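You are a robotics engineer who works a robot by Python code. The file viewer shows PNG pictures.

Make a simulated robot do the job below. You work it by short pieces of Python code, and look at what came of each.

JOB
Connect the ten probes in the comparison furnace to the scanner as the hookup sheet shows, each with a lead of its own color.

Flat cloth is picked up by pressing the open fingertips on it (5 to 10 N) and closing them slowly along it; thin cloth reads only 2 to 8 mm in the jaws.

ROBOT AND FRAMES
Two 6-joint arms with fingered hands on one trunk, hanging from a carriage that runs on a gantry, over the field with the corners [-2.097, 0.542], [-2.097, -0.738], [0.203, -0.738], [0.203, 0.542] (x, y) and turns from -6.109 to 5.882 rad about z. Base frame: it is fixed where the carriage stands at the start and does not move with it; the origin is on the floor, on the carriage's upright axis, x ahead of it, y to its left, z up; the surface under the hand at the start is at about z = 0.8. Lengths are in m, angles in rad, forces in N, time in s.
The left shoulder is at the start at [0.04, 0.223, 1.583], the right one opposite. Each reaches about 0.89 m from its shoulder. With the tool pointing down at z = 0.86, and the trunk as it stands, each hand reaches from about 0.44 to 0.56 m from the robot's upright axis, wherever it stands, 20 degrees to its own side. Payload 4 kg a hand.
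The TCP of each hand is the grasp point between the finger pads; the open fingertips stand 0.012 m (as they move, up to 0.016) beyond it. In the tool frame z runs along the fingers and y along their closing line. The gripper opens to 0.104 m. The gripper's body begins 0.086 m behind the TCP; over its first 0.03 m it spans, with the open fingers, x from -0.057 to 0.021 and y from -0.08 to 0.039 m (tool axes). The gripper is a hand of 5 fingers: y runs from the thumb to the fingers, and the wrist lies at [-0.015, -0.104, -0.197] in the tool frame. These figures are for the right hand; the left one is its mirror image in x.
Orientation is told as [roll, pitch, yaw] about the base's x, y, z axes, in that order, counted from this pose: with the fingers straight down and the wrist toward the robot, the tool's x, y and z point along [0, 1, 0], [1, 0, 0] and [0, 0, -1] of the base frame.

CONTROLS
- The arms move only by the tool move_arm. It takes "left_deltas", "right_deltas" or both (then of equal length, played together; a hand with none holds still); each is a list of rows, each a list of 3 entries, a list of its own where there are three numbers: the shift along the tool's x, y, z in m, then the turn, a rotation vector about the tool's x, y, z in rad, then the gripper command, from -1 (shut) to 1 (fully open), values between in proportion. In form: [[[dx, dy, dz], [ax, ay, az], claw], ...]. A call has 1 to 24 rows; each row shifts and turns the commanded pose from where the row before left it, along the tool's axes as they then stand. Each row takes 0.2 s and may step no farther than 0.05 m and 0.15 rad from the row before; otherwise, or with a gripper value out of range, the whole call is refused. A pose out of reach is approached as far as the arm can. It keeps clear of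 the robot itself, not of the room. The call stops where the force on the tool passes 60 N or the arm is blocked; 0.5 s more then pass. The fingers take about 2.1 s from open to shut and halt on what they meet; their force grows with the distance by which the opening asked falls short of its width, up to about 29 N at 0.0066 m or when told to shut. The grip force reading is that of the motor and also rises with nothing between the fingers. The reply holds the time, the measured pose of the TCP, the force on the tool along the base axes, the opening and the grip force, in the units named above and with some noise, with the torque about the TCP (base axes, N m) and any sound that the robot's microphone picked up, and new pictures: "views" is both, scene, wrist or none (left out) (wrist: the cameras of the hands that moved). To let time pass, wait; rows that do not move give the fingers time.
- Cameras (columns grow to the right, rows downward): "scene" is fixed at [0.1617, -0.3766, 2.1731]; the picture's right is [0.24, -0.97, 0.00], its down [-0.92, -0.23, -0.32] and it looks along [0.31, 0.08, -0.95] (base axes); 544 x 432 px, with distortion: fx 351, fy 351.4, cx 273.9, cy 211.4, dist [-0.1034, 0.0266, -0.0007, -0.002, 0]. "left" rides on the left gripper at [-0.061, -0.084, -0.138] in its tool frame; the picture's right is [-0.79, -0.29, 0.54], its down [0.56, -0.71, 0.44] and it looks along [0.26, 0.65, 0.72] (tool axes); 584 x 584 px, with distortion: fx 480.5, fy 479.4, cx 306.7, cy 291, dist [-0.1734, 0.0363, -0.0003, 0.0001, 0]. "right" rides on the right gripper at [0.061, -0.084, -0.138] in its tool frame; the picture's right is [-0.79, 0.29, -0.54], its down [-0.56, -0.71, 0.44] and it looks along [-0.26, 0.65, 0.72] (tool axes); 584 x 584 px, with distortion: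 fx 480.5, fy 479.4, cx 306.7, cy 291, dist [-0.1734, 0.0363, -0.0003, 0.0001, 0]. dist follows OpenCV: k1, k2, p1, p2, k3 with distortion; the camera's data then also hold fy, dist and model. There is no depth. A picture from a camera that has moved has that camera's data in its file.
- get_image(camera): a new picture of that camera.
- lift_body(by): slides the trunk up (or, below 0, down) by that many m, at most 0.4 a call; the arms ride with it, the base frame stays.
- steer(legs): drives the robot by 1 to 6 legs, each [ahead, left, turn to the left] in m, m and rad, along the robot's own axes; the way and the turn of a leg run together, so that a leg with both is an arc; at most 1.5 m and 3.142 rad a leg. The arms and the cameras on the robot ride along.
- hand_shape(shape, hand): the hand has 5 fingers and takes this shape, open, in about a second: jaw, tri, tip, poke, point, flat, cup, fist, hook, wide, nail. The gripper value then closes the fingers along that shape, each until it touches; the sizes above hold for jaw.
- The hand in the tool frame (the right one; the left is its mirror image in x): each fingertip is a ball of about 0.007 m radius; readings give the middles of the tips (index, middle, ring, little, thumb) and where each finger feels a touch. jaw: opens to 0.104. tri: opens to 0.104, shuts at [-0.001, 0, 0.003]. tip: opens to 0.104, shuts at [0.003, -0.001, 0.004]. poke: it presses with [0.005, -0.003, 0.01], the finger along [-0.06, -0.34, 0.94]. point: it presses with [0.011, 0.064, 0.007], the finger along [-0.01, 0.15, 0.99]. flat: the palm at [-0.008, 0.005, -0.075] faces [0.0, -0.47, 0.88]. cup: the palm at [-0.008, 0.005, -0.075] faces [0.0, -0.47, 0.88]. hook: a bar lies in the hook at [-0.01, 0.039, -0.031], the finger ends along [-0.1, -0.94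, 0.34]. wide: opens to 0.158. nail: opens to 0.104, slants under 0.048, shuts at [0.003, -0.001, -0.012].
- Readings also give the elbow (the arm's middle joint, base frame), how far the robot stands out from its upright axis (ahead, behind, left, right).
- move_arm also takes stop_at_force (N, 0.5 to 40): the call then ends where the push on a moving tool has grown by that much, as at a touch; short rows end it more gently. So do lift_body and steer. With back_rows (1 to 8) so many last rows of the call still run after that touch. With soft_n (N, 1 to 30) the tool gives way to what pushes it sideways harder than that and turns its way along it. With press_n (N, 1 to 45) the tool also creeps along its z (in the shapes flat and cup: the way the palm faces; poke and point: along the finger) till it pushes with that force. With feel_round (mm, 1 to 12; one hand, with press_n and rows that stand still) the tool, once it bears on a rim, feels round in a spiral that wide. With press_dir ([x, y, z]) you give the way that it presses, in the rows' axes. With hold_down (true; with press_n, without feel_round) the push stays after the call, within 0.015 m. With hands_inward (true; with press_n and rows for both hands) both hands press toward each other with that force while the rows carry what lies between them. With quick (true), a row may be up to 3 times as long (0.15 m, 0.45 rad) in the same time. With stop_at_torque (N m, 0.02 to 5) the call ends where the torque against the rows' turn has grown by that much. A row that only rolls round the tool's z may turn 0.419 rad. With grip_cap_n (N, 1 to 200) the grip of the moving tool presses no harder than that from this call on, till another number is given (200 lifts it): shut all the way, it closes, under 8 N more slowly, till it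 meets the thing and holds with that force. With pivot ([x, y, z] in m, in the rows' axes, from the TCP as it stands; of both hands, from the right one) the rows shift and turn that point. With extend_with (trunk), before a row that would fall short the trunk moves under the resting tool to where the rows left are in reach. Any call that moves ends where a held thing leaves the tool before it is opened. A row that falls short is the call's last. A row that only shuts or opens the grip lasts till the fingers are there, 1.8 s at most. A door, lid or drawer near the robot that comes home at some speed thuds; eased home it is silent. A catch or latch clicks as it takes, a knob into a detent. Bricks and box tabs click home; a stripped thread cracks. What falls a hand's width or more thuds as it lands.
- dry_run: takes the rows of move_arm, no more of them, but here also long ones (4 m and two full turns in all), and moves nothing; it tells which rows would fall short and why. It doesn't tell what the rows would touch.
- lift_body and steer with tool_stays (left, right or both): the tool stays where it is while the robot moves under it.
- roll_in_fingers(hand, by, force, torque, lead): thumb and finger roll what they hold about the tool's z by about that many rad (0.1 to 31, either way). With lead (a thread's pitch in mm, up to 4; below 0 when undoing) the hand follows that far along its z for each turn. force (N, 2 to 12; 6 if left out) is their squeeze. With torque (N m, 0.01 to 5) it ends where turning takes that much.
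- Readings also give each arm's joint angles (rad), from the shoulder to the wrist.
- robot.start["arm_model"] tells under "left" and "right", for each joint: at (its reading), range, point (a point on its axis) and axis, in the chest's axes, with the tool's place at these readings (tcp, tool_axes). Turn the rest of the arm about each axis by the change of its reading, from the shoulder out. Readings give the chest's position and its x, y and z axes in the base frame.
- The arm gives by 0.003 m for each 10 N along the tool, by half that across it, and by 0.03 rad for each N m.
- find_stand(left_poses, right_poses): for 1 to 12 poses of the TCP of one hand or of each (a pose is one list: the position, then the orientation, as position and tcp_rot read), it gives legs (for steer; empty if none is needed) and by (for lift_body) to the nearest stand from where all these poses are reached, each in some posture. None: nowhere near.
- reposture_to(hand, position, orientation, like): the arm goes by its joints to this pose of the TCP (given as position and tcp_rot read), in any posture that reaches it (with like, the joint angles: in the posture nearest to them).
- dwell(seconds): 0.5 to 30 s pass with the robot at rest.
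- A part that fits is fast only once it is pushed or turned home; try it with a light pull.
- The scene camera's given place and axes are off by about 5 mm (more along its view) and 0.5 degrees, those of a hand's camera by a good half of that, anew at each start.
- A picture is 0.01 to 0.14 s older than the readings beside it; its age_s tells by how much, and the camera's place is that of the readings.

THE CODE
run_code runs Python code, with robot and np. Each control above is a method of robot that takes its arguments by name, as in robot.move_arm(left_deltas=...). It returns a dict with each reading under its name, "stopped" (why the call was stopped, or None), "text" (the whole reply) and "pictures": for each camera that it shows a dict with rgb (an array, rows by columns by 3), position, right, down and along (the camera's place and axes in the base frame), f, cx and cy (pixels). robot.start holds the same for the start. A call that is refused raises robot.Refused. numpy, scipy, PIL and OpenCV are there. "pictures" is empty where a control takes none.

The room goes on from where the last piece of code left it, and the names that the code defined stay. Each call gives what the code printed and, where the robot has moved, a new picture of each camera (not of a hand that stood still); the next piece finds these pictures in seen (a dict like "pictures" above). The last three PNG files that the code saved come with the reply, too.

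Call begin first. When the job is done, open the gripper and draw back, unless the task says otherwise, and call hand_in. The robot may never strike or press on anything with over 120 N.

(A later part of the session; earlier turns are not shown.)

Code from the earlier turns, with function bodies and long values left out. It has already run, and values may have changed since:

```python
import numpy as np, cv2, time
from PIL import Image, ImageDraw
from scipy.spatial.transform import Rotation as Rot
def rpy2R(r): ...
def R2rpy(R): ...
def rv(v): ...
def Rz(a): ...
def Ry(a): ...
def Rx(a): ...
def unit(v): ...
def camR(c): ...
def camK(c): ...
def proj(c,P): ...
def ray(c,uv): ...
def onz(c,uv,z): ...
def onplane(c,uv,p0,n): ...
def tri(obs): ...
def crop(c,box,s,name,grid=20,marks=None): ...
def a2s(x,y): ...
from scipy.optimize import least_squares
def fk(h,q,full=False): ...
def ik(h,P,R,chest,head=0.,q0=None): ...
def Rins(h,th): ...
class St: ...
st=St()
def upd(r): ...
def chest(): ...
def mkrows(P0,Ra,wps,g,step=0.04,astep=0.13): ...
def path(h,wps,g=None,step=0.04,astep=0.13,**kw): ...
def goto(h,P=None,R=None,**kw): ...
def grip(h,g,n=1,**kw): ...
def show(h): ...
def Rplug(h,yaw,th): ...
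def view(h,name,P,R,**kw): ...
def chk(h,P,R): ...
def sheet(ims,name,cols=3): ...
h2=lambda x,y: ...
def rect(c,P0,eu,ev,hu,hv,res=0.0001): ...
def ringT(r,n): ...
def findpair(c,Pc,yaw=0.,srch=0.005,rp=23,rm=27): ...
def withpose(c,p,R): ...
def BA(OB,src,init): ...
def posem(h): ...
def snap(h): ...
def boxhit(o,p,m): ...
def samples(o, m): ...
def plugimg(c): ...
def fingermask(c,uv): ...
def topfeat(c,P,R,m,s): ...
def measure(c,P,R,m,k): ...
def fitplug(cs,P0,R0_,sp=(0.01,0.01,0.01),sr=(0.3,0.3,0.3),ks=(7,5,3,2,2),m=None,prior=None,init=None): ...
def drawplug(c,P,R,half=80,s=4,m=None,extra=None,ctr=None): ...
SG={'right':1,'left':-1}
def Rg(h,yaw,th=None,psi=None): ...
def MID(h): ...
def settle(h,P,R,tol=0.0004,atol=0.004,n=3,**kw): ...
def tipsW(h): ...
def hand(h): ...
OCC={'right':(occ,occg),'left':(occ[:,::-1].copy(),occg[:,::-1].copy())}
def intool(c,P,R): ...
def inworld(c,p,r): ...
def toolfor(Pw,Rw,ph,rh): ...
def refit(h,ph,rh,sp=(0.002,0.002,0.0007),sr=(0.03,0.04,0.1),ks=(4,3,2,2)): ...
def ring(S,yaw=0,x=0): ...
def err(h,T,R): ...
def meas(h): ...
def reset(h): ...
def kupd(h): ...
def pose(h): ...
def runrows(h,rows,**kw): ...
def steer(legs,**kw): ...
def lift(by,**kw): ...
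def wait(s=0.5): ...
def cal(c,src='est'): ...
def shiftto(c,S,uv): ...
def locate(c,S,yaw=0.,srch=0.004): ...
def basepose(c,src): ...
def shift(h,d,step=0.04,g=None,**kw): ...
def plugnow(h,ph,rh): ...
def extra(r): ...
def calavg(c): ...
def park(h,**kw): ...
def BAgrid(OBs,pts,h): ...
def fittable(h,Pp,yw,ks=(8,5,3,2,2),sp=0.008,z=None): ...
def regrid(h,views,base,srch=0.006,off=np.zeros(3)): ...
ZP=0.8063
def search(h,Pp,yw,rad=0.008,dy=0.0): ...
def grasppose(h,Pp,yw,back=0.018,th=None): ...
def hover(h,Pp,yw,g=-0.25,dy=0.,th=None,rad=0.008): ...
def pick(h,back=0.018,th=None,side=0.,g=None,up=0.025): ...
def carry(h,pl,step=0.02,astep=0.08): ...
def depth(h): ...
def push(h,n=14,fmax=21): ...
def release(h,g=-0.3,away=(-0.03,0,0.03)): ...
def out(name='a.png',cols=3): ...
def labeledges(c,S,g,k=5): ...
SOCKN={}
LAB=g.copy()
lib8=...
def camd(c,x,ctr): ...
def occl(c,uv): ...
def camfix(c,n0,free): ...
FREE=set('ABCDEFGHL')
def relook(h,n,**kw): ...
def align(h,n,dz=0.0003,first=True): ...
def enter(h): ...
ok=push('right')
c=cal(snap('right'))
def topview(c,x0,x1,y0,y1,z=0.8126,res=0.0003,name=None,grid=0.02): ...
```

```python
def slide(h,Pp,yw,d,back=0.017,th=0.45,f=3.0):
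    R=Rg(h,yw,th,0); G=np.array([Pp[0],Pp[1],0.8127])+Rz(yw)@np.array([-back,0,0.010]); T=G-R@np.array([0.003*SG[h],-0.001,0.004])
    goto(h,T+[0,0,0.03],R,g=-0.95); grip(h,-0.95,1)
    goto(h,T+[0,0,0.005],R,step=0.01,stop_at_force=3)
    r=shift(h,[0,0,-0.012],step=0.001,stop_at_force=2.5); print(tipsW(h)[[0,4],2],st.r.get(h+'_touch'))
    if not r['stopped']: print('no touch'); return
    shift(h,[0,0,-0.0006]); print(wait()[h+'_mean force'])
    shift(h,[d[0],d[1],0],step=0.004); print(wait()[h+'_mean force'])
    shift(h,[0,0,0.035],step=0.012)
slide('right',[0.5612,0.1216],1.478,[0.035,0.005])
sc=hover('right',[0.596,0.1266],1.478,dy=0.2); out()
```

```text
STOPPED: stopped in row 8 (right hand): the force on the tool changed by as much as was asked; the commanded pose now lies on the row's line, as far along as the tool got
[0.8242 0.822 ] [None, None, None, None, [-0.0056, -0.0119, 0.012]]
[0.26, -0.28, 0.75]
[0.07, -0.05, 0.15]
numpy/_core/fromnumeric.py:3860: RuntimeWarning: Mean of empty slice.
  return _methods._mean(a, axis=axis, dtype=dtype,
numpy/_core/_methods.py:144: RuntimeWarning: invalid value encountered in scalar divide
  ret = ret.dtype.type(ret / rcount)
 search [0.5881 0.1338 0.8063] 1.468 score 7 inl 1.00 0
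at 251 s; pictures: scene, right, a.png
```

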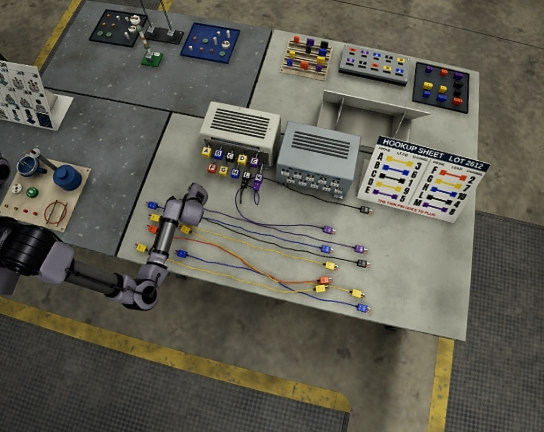

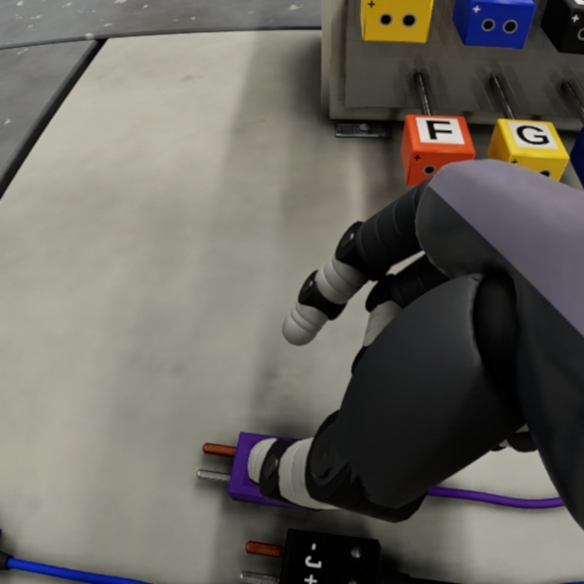

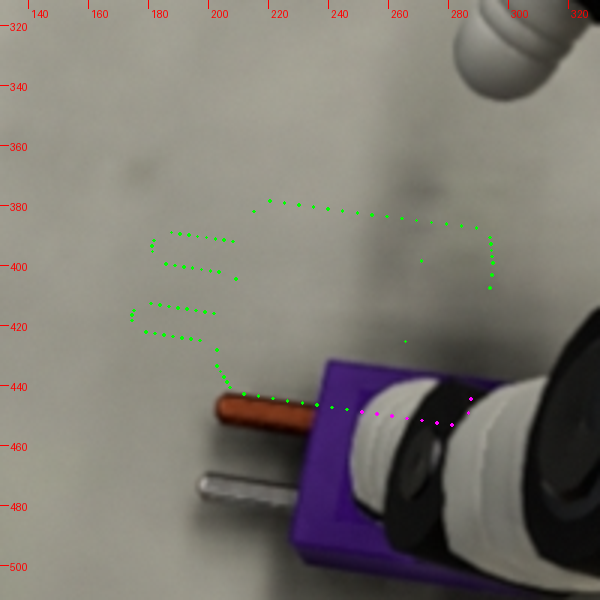

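```python
import warnings; warnings.filterwarnings('ignore')
def slide(h,Pp,yw,d,back=0.017,th=0.45,f=4.0):
    R=Rg(h,yw,th,0); G=np.array([Pp[0],Pp[1],0.8127])+Rz(yw)@np.array([-back,0,0.010]); T=G-R@np.array([0.003*SG[h],-0.005,0.004])
    goto(h,T+[0,0,0.03],R,g=-1); grip(h,-1,1)
    goto(h,T+[0,0,0.005],R,step=0.01,stop_at_force=3)
    r=shift(h,[0,0,-0.012],step=0.001,stop_at_force=2.5); print(tipsW(h)[[0,4]],st.r.get(h+'_touch'))
    if not r['stopped']: print('no touch'); return
    P,R=pose(h); pd=list(map(float,R.T@np.array([0,0,-1.])))
    rows=[[[0,0,0],[0,0,0],-1.]]*4+mkrows(P,R,[(P+[d[0],d[1],0],R)],-1.,0.003)
    r=runrows(h,rows,press_n=f,press_dir=pd); hand(h); print(tipsW(h)[[0,4]])
    shift(h,[0,0,0.035],step=0.012)
sc=hover('right',[0.563,0.122],1.478,dy=0.2)
if sc>60:
    Pp,yw=st.plug; slide('right',Pp,yw,[0.032,0.004])
    sc=hover('right',Pp+[0.03,0.004,0],yw,dy=0.2)
out()
```

```text
search [0.5641 0.1211 0.8063] 1.483 score 101 inl 0.98 2
STOPPED: stopped in row 7 (right hand): the force on the tool changed by as much as was asked; the commanded pose now lies on the row's line, as far along as the tool got
[[0.5655 0.1041 0.8256]
 [0.5684 0.0944 0.8231]] None
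w 0.0 gf 28.9 tips [[0.0054, -0.0029, 0.0024], [-0.0042, 0.0008, 0.0006]] touch None F [0.2, -1.2, 0.3]
[[0.5975 0.1081 0.8151]
 [0.6004 0.0984 0.8125]]
 search [0.5808 0.1205 0.8063] 1.557 score 21 inl 0.50 1
at 264 s; pictures: scene, right, a.png
```

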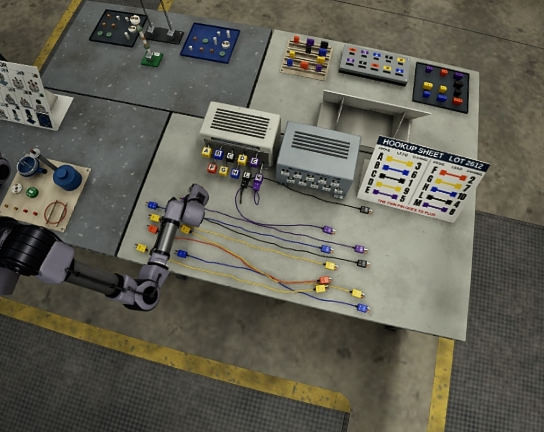

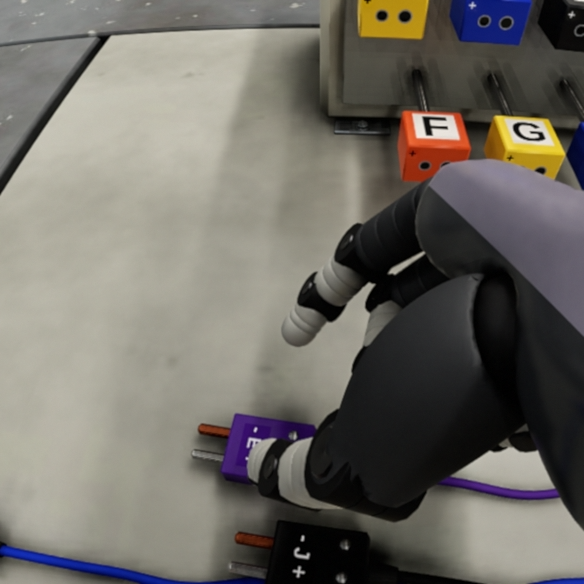

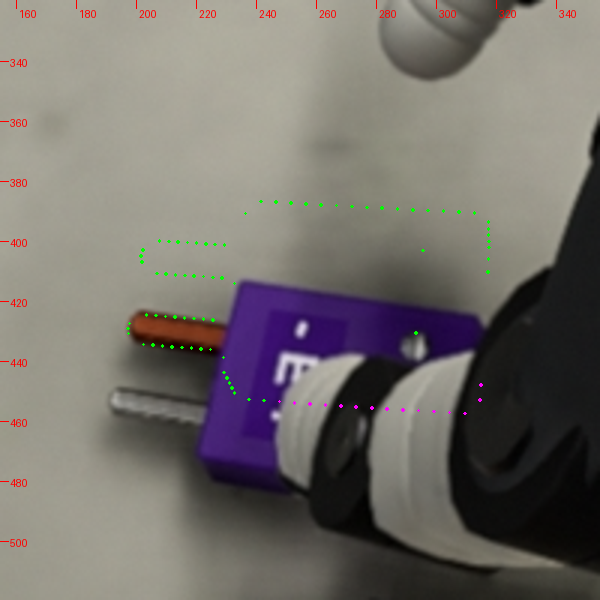

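```python
sc=hover('right',[0.569,0.123],1.5,dy=0.15,g=-0.3)
if sc>70: pick('right',back=0.017,side=-0.002)
out()
```

```text
search [0.5681 0.1211 0.8063] 1.469 score 96 inl 0.95 2
 table fit [0.5678 0.1204 0.8063] [0.    0.    1.465] inl 0.97 61 1
STOPPED: stopped in row 6 (right hand): the force on the tool changed by as much as was asked; the commanded pose now lies on the row's line, as far along as the tool got
 tips z [0.8092 0.8101] None
 inhand d [-2.1 -1.3 -0. ] [0.8 0.2 8. ] inl 0.34 38
w 0.0214 gf 12.3 tips [[0.0068, 0.0174, 0.004], [-0.0007, -0.017, 0.0022]] touch [[0.0059, 0.0133, 0.0049], None, None, None, [0.0014, -0.0117, 0.0036]] F [-0.3, -0.1, -0.9]
 inhand d [ 0.8 -0.2 -0. ] [ 0.5  1.2 -1.2] inl 0.41 34
at 274 s; pictures: scene, right, a.png
```

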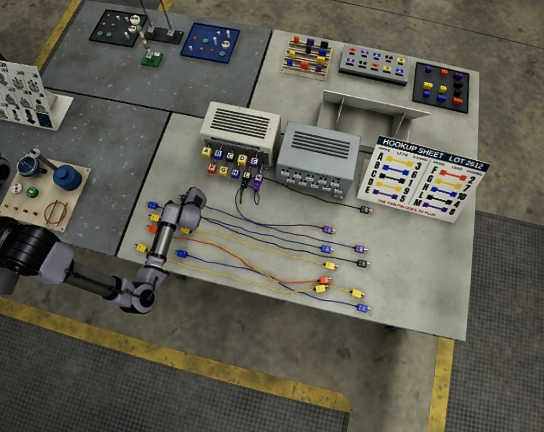

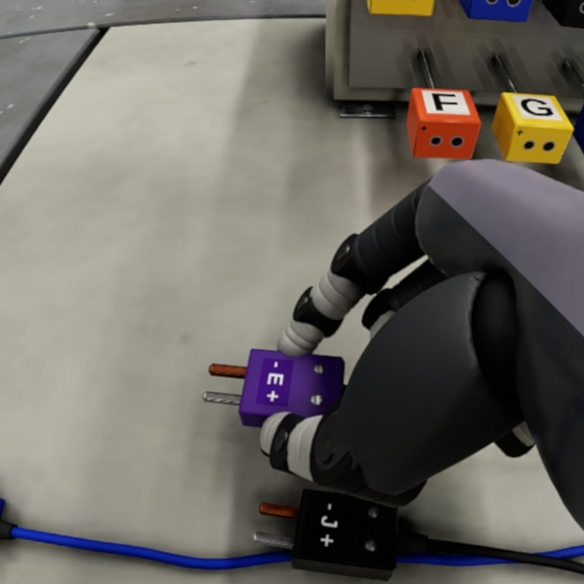

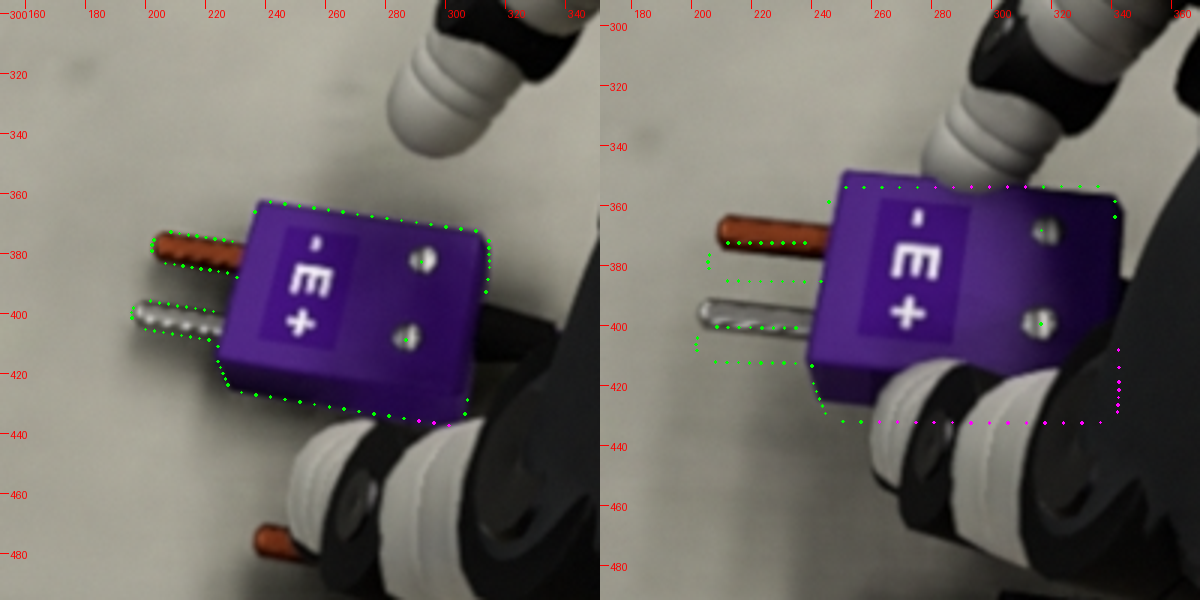

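```python
def refit(h,ph,rh,sp=(0.002,0.002,0.0007),sr=(0.03,0.04,0.1),ks=(4,3,2,2),multi=None):
    c=cal(snap(h)); c['occ']=OCC[h][1]
    Pi,Ri=inworld(c,ph,rh)
    P,Rp,info=fitplug([c],Pi,Ri,sp=sp,sr=sr,ks=ks)
    score=lambda i: i['inl']*i['n']
    if multi or (multi is None and info['inl']<0.72):
        for dx in (0,-0.002):
          for dy in (0,-0.0015,0.0015,-0.003,0.003):
            for a in (0,-0.06,0.06):
                R1=Ri@Rz(a); P1=Pi+Ri@np.array([dx-0.018,dy,0])+R1@np.array([0.018,0,0])
                try: P2,R2,i2=fitplug([c],Pi,Ri,sp=(0.004,0.004,sp[2]),sr=(sr[0],sr[1],0.2),ks=(3,2,2),init=(P1,R1))
                except Exception: continue
                if score(i2)>score(info)+1: P,Rp,info=P2,R2,i2
    print(' inhand d',(Ri.T@(P-Pi)*1000).round(1),np.degrees(Rot.from_matrix(Ri.T@Rp).as_rotvec()).round(1),'inl %.2f'%info['inl'],info['n'])
    st.inl=info['inl']
    return c,P,Rp
c,P,Rp=refit('right',st.ph,Rg('right',0).T@Rz(0.04),sp=(0.003,0.003,0.0003),sr=(0.015,0.02,0.1),multi=True); st.ph,st.rh=intool(c,P,Rp)
print(st.ph,(Rg('right',0)@st.ph))
st.ims=[drawplug(c,P,Rp,half=100,s=3)]
S=SOCKN['E']
if st.inl>0.75:
    carry('right',[([0.575,0.10,0.90],1.4),([0.58,-0.02,0.94],0.7),(S+[-0.09,0.01,0.03],0.1)])
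    align('right','E')
    ok=enter('right'); print(ok)
out()
```

```text
inhand d [ 0.1 -2.5  0.1] [ 0.6 -0.4 -0.5] inl 0.93 59
[ 0.0144 -0.0019  0.0148] [ 0.0203 -0.0008 -0.004 ]
 inhand d [ 0.6 -1.   0.1] [ 0.3 -2.  -2.1] inl 0.77 56
 camfix [ 0.3  0.9 -0.7] [-0.2  0.3  0.1] labels 4 holes 4 med 0.11
 inhand d [-0.3  0.2  0. ] [0.1 0.  1.1] inl 0.75 53
 camfix [ 0.2  0.1 -0.1] [-0.2  0.4  0. ] labels 4 holes 2 med 0.13
 tip to hole [ 7.6  0.4 -0.6] [0.  0.1 1. ]
 inhand d [-0.  0.  0.] [ 0.1  0.  -0.1] inl 0.87 54
 camfix [ 1.5  0.2 -0.9] [-0.1  0.3  0.1] labels 4 holes 2 med 0.12
 tip to hole [6.6 0.  0.7] [0.1 0.2 0.8]
 inhand d [0. 0. 0.] [ 0.1 -0.  -0. ] inl 0.82 55
 camfix [ 0.8 -0.2 -0.2] [-0.1  0.3  0.1] labels 4 holes 2 med 0.15
 tip to hole [ 7.4  0.5 -0.8] [0.3 0.1 0.7]
 inhand d [-1.3  0.5 -0. ] [-0.1 -0.2  2. ] inl 0.86 51
 entered [-9.1 -0.6  0.1] [-1.57, -0.33, -0.22] seen [-10.4  -0.2   0.1]
True
at 289 s; pictures: scene, right, a.png
```

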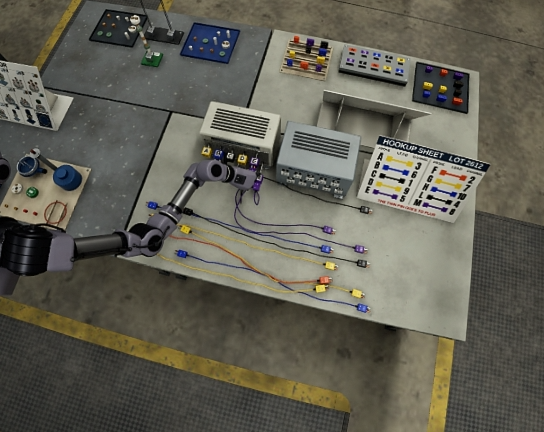

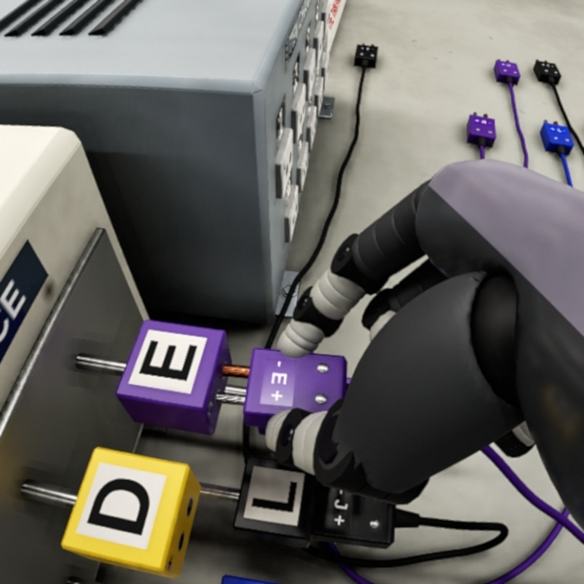

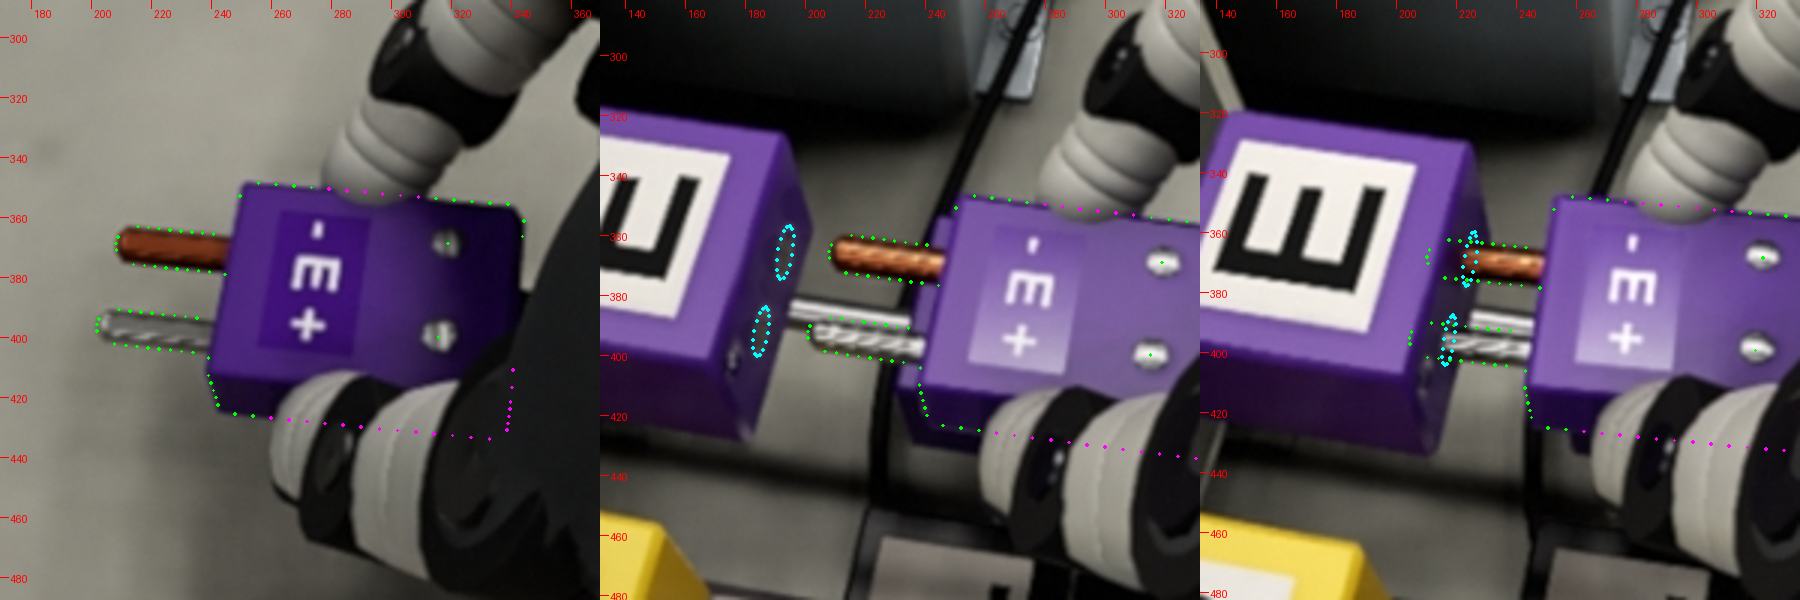

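```python
ok=push('right')
if ok:
    release('right'); FREE.discard('E')
    goto('right',[0.6,-0.03,0.97],Rg('right',0.6))
    goto('right',[0.50,0.06,0.91],Rg('right',1.5,0.5)); wait()
    out()
    c=cal(snap('right')); topview(c,0.38,0.58,0.02,0.3,res=0.0003,name='b.png')
    crop(snap('scene'),(120,150,400,330),5,'c.png')
```

```text
[-8.2 -1.1 -0.1] [-3.82, -0.72, 0.6] 29.3 
   [-7.3 -1.2 -0.4] [-4.52, 0.14, 0.9] 28.8 
   [-5.2 -0.1 -0.6] [-6.37, 0.78, 1.17] 29.0 
   [-4.2 -0.3 -0.9] [-8.46, 0.79, 1.86] 29.4 
   [-3.8 -0.3 -0.8] [-9.27, 0.71, 0.53] 29.5 
   [-2.2  0.1 -0.1] [-12.31, 0.75, 1.77] 28.4 
heard snap
   [ 0.9 -0.3 -0.1] [-8.65, -0.3, 0.07] 28.9 SNAP
 pull [3.12, -2.45, -2.97]
w 0.0387 gf 0.1 tips [[0.0078, 0.0238, 0.0039], [0.0014, -0.0271, 0.0035]] touch None F [0.4, -0.4, 0.6]
at 310 s; pictures: scene, right, a.png, b.png, c.png
```

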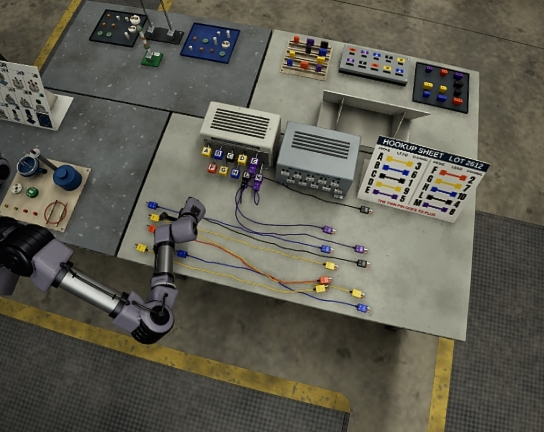

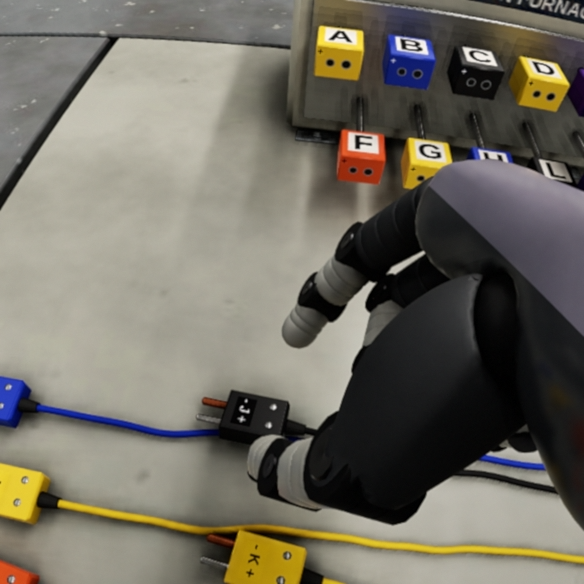

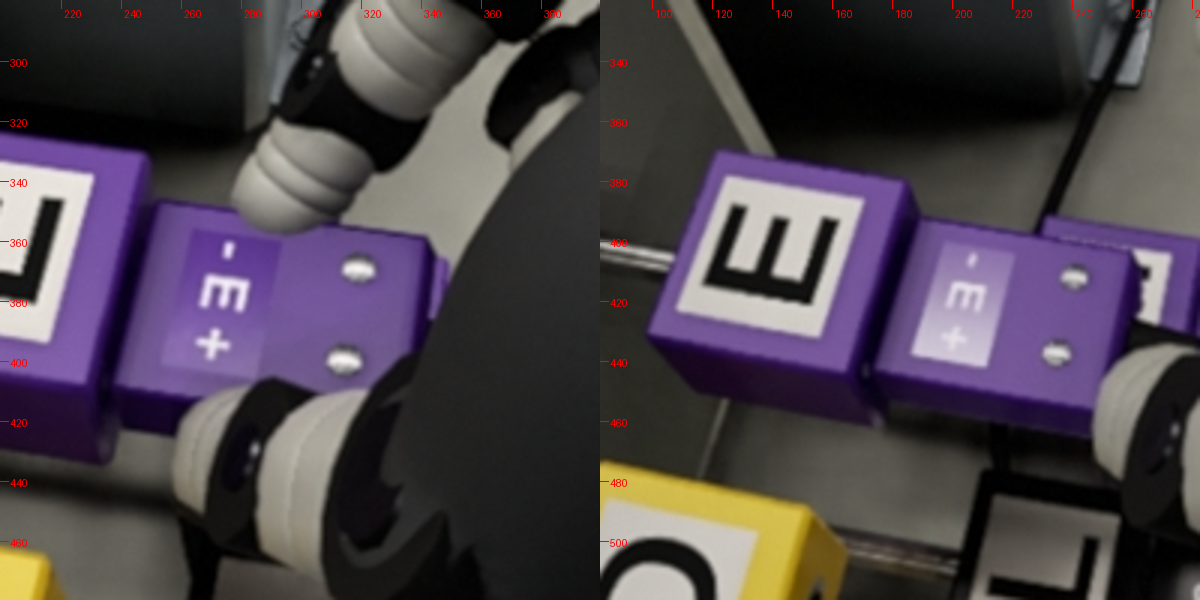

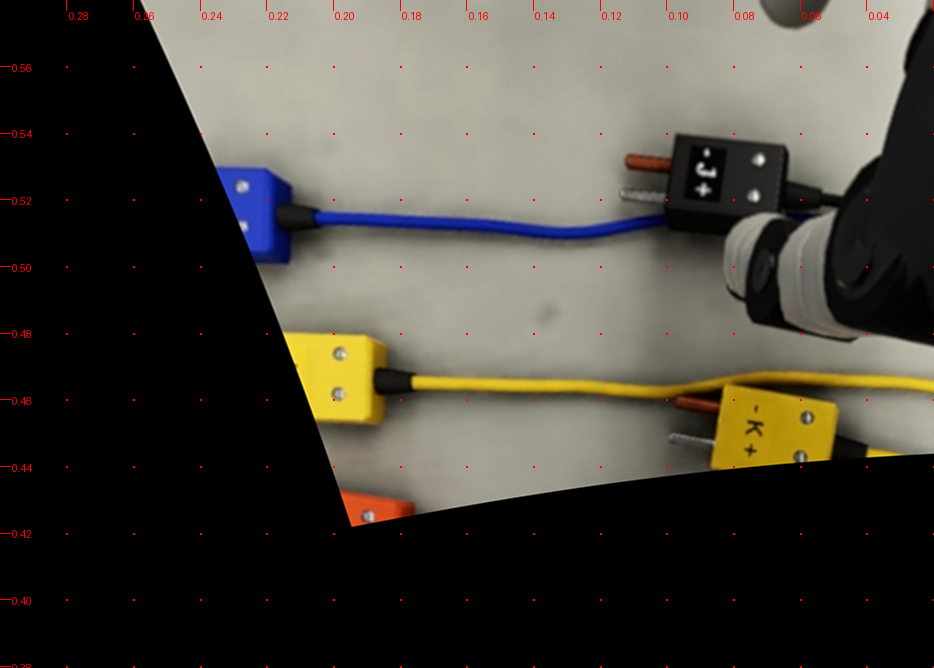

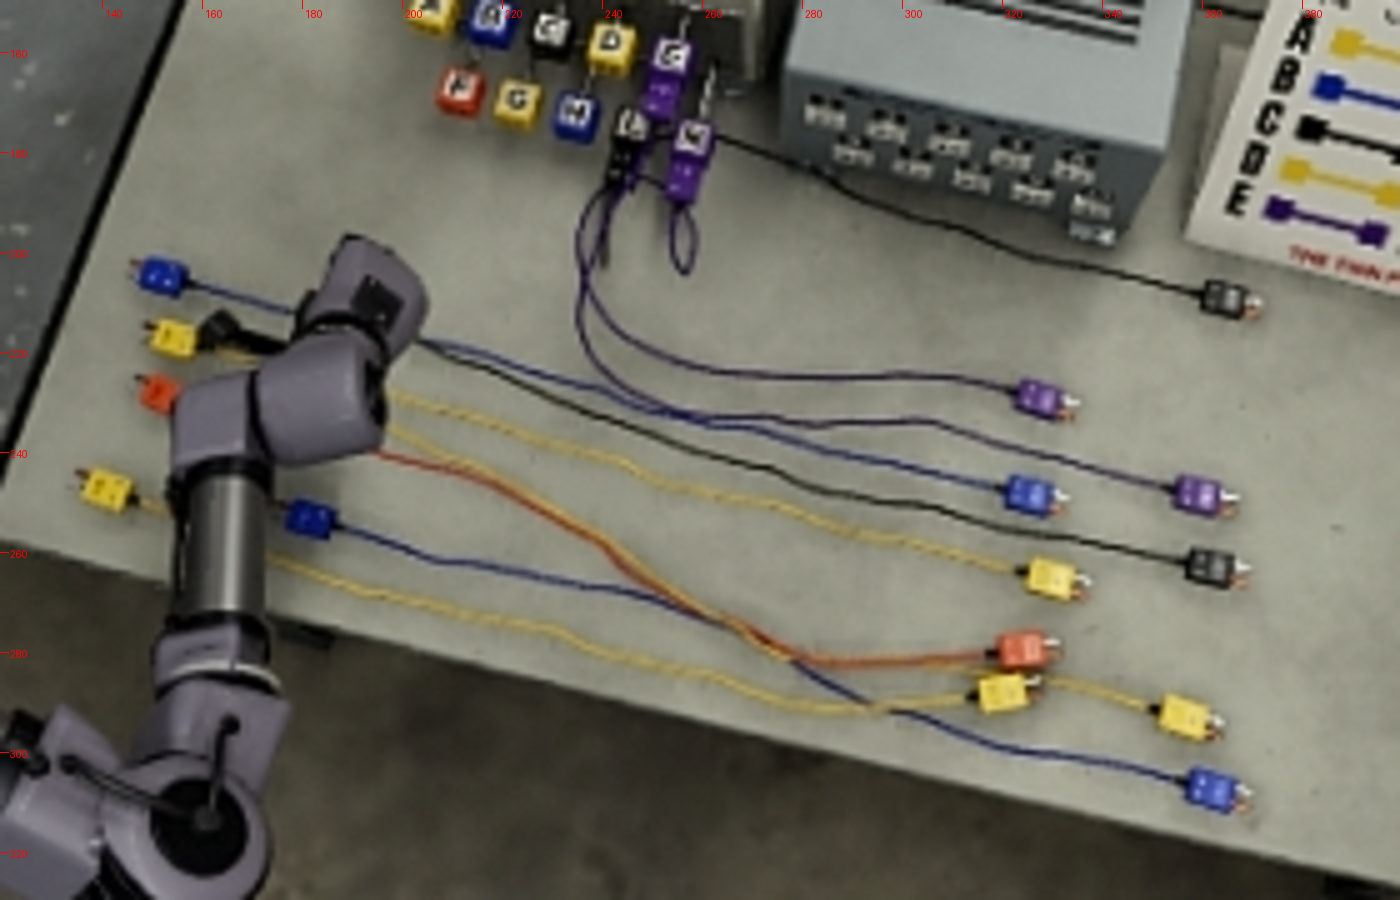

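```python
def place(h,Pp,yw,up=0.02,g=-0.3):
    carry(h,[([Pp[0],Pp[1],ZP+up],yw),([Pp[0],Pp[1],ZP+0.006],yw)],step=0.01)
    shift(h,[0,0,-0.009],step=0.001,stop_at_force=2.5); print(' placed at',plugnow(h,st.ph,st.rh)[0])
    grip(h,g,2); shift(h,[0,0,0.035],step=0.01)
def simplepick(h,Pp,yw,back=0.018,g=-0.3,side=0.,th=None,up=0.02):
    T0,R=grasppose(h,Pp,yw,back,th); T0=T0+Rz(yw)@np.array([0,side,0])
    goto(h,T0+[0,0,0.04],R,g=g); goto(h,T0+[0,0,0.015],R,step=0.01)
    r=shift(h,[0,0,-0.018],step=0.0015,stop_at_force=2.5); print(tipsW(h)[[0,4],2],st.r.get(h+'_touch'))
    P0_,R0_=pose(h); st.ph,st.rh=R0_.T@(np.array([Pp[0],Pp[1],ZP])-P0_),R0_.T@Rz(yw)
    st.ims.append(crop(snap(h),(200,280,400,480),3,None))
    grip(h,-1,3,grip_cap_n=8); grip(h,-1,2,grip_cap_n=200); shift(h,[0,0,up],step=0.007); hand(h)
    st.ims.append(crop(snap(h),(200,280,400,480),3,None))
simplepick('right',[0.5255,0.0995],1.49)
out()
```

```text
STOPPED: stopped in row 12 (right hand): the force on the tool changed by as much as was asked; the commanded pose now lies on the row's line, as far along as the tool got
[0.8094 0.8113] [[0.0029, 0.0246, 0.0117], None, None, None, None]
w 0.0211 gf 12.6 tips [[0.0067, 0.0152, 0.0037], [0.0005, -0.0193, 0.0022]] touch [[0.0057, 0.0114, 0.0035], None, None, None, [-0.0004, -0.0137, 0.0028]] F [0.4, -0.6, 0.1]
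at 318 s; pictures: scene, right, a.png
```

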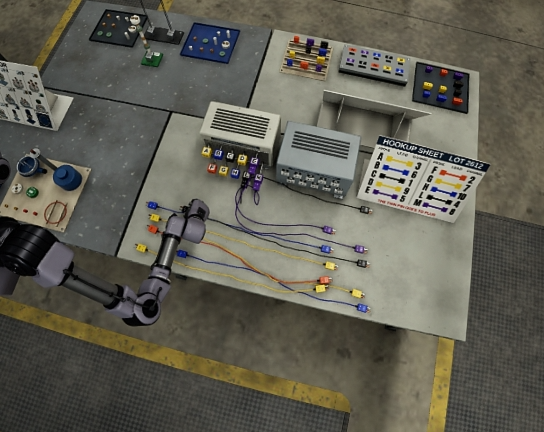

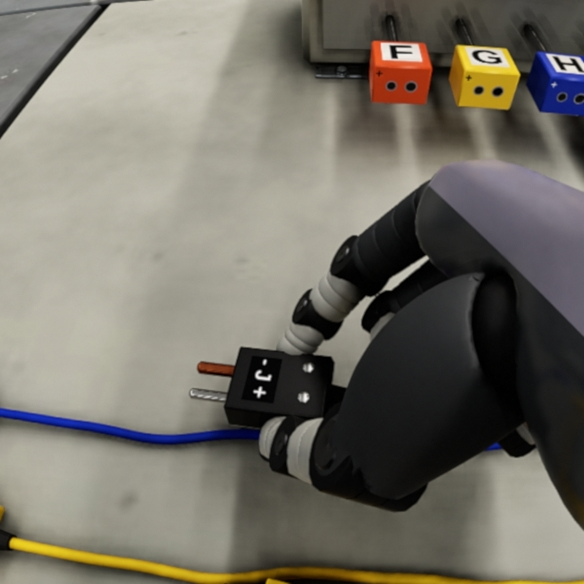

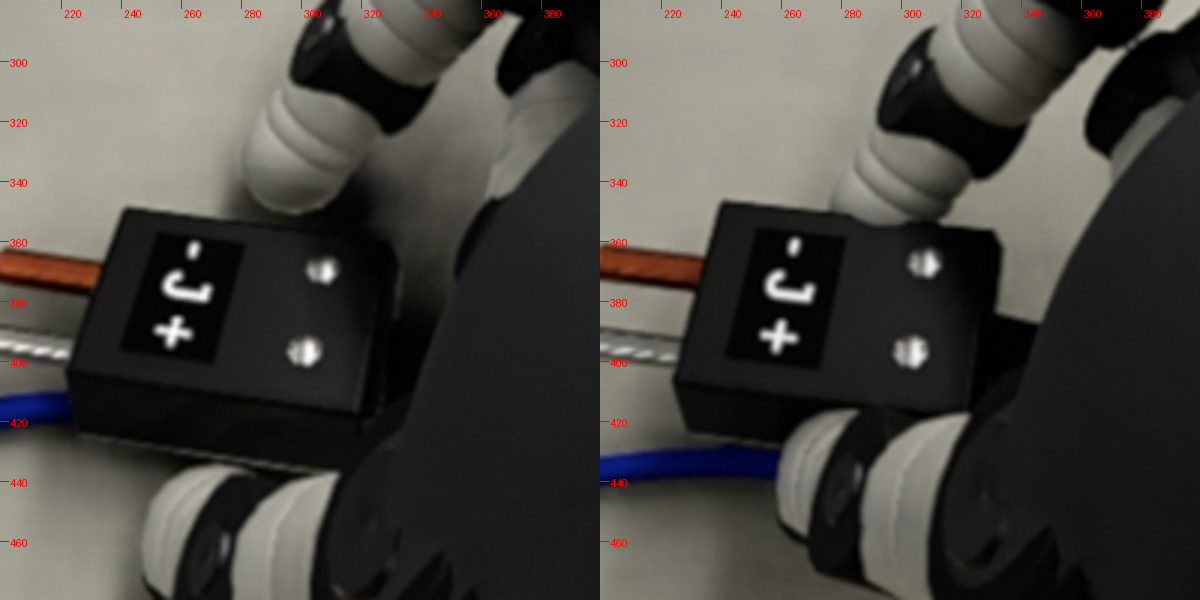

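```python
place('right',[0.492,0.118],1.55,g=-0.4)
wait(); c=cal(snap('right')); st.ims.append(crop(c,(0,0,584,584),600/584,None))
goto('right',[0.50,0.12,0.89],Rg('right',1.57))
sc=hover('right',[0.516,0.25],1.58,dy=0.15)
out()
crop(snap('scene'),(120,150,400,330),4,'c.png')
```

```text
STOPPED: stopped in row 9 (right hand): the force on the tool changed by as much as was asked; the commanded pose now lies on the row's line, as far along as the tool got
 placed at [0.4918 0.1177 0.8057]
 search [0.5165 0.2545 0.8063] 1.557 score 93 inl 0.92 2
at 328 s; pictures: scene, right, a.png, c.png
```

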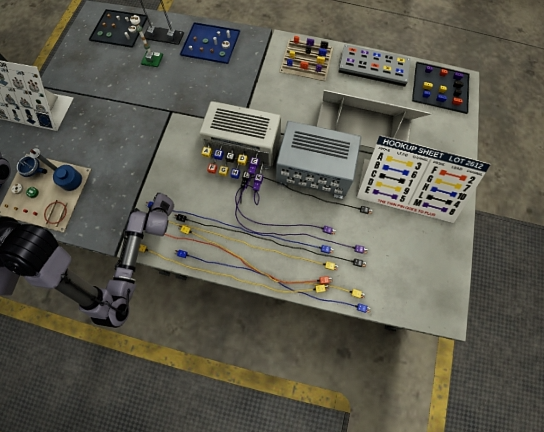

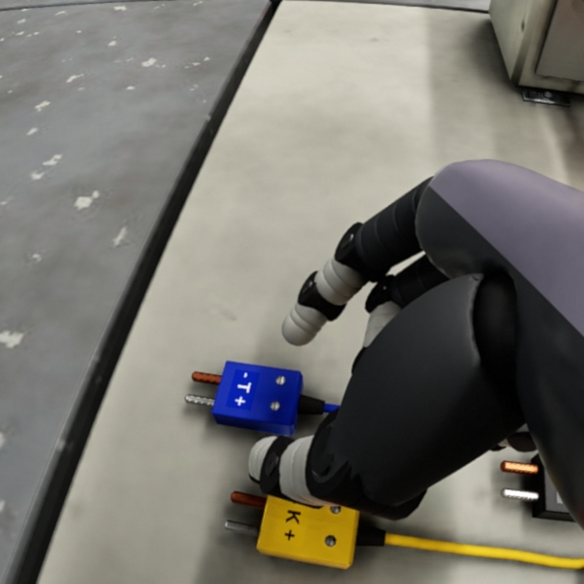

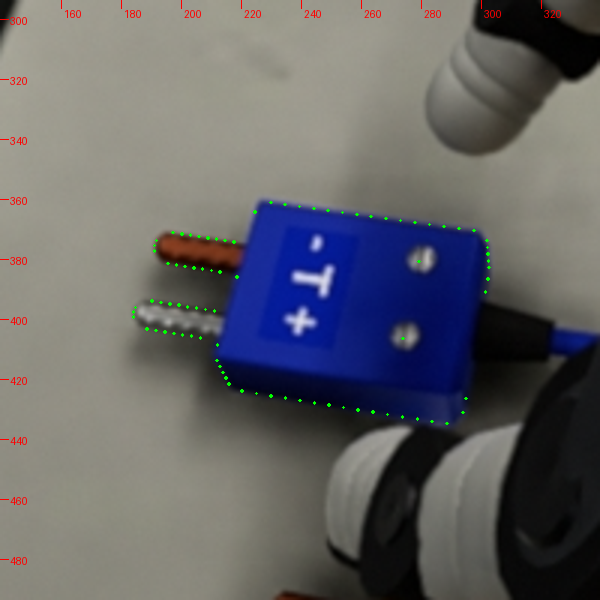

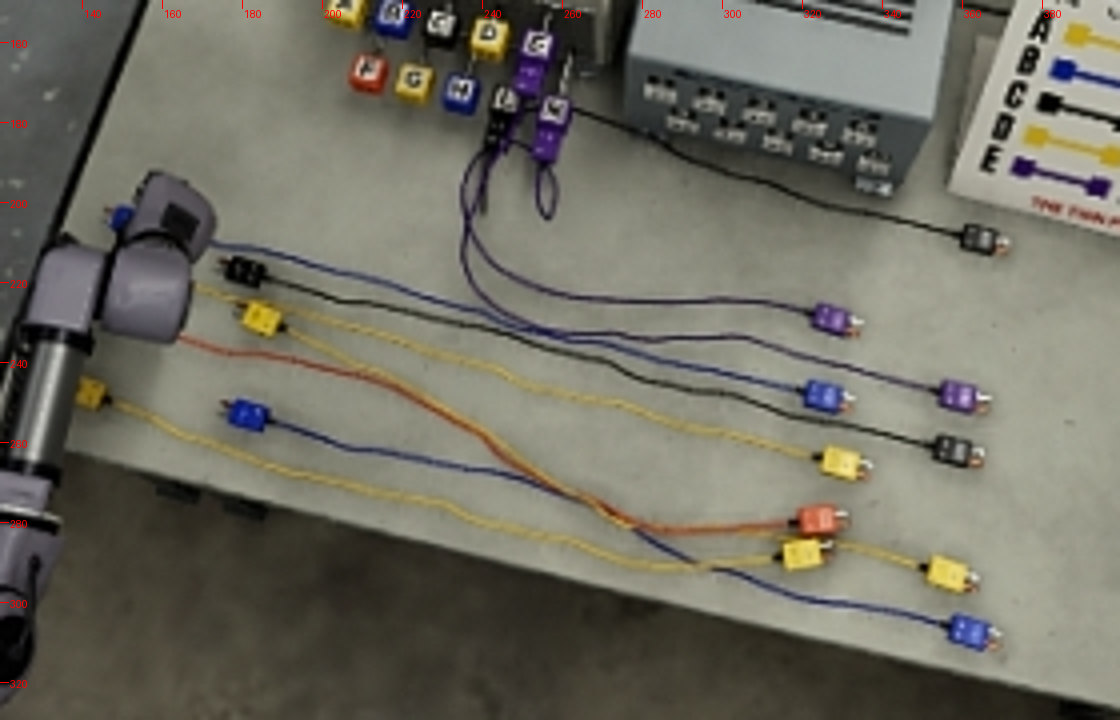

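```python
def finish(h,n):
    ok=push(h)
    if ok: release(h); FREE.discard(n); print('DONE',n)
    return ok
S=SOCKN['H']
if pick('right',g=-0.3) and st.inl>0.7:
    carry('right',[([0.56,0.22,0.88],1.5),([0.62,0.08,0.90],0.9),(S+[-0.06,0.02,0.03],0.15)])
    align('right','H')
    if enter('right'): finish('right','H')
out()
```

```text
table fit [0.5173 0.254  0.8063] [ 0.    -0.     1.554] inl 0.97 65 2
STOPPED: stopped in row 6 (right hand): the force on the tool changed by as much as was asked; the commanded pose now lies on the row's line, as far along as the tool got
 tips z [0.8087 0.8103] [[0.003, 0.0261, 0.0118], None, None, None, None]
 inhand d [-1.1  0.3  0. ] [0.7 0.6 3.8] inl 0.95 59
w 0.0197 gf 12.9 tips [[0.0073, 0.016, 0.0038], [0.0005, -0.0177, 0.003]] touch [[0.0056, 0.0124, 0.004], None, None, None, [0.0007, -0.0132, 0.0033]] F [0.0, -0.6, 0.1]
 inhand d [ 0.6 -0.9  0.1] [ 0.2 -0.8 -2.2] inl 0.95 65
 inhand d [ 0.1 -0.1  0.1] [-0.   0.1 -0.3] inl 0.93 55
 camfix [ 0.6 -0.5 -0.3] [-0.2  0.5  0.1] labels 5 holes 4 med 0.07
 inhand d [-0.  -0.   0.1] [ 0.   0.  -0.1] inl 0.93 55
 camfix [ 1.  -0.3 -0.9] [-0.2  0.5 -0. ] labels 6 holes 6 med 0.07
 tip to hole [6.4 0.2 0.6] [ 0.  -0.  -0.2]
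 inhand d [0.  0.  0.1] [ 0.  0. -0.] inl 0.94 54
 camfix [ 0.9 -0.3 -1.3] [-0.2  0.5  0. ] labels 6 holes 6 med 0.07
 tip to hole [6.4 0.1 0.6] [ 0.1 -0.  -0.2]
 inhand d [-0.   0.   0.1] [ 0. -0. -0.] inl 0.91 57
 camfix [ 0.8 -0.5 -0.8] [-0.2  0.5  0. ] labels 6 holes 6 med 0.07
 tip to hole [ 6.5  0.1 -0.3] [ 0.1 -0.1 -0.2]
 inhand d [-1.5 -0.   0. ] [0.5 0.2 4.5] inl 0.88 50
 entered [-9.1 -0.1  0.6] [-1.69, -1.04, -0.13] seen [-10.7  -0.1   0.7]
   [-8.3 -0.3  1. ] [-4.17, -0.97, 0.13] 28.7 
   [-5.2  0.9  0.7] [-3.22, 0.44, 0.44] 29.3 
   [-5.   0.3  1.1] [-4.31, 0.67, 0.53] 28.8 
   [-3.9 -0.5  0.3] [-7.52, 1.62, 1.78] 29.2 
   [-2.8 -0.2  0.5] [-8.89, 0.02, 0.93] 29.4 
   [-2.1 -0.6 -0.2] [-12.43, 1.42, 3.54] 29.2 
   [-0.2  0.4  0.9] [-13.98, 1.14, 2.83] 28.4 
heard snap
   [1.9 0.  0.6] [-10.31, 0.12, 1.28] 28.7 SNAP
 pull [3.38, 0.6, -1.47]
w 0.0385 gf 0.0 tips [[0.0078, 0.0251, 0.0045], [0.0, -0.0262, 0.0032]] touch None F [-0.6, -1.1, -0.2]
DONE H
at 368 s; pictures: scene, right, a.png
```

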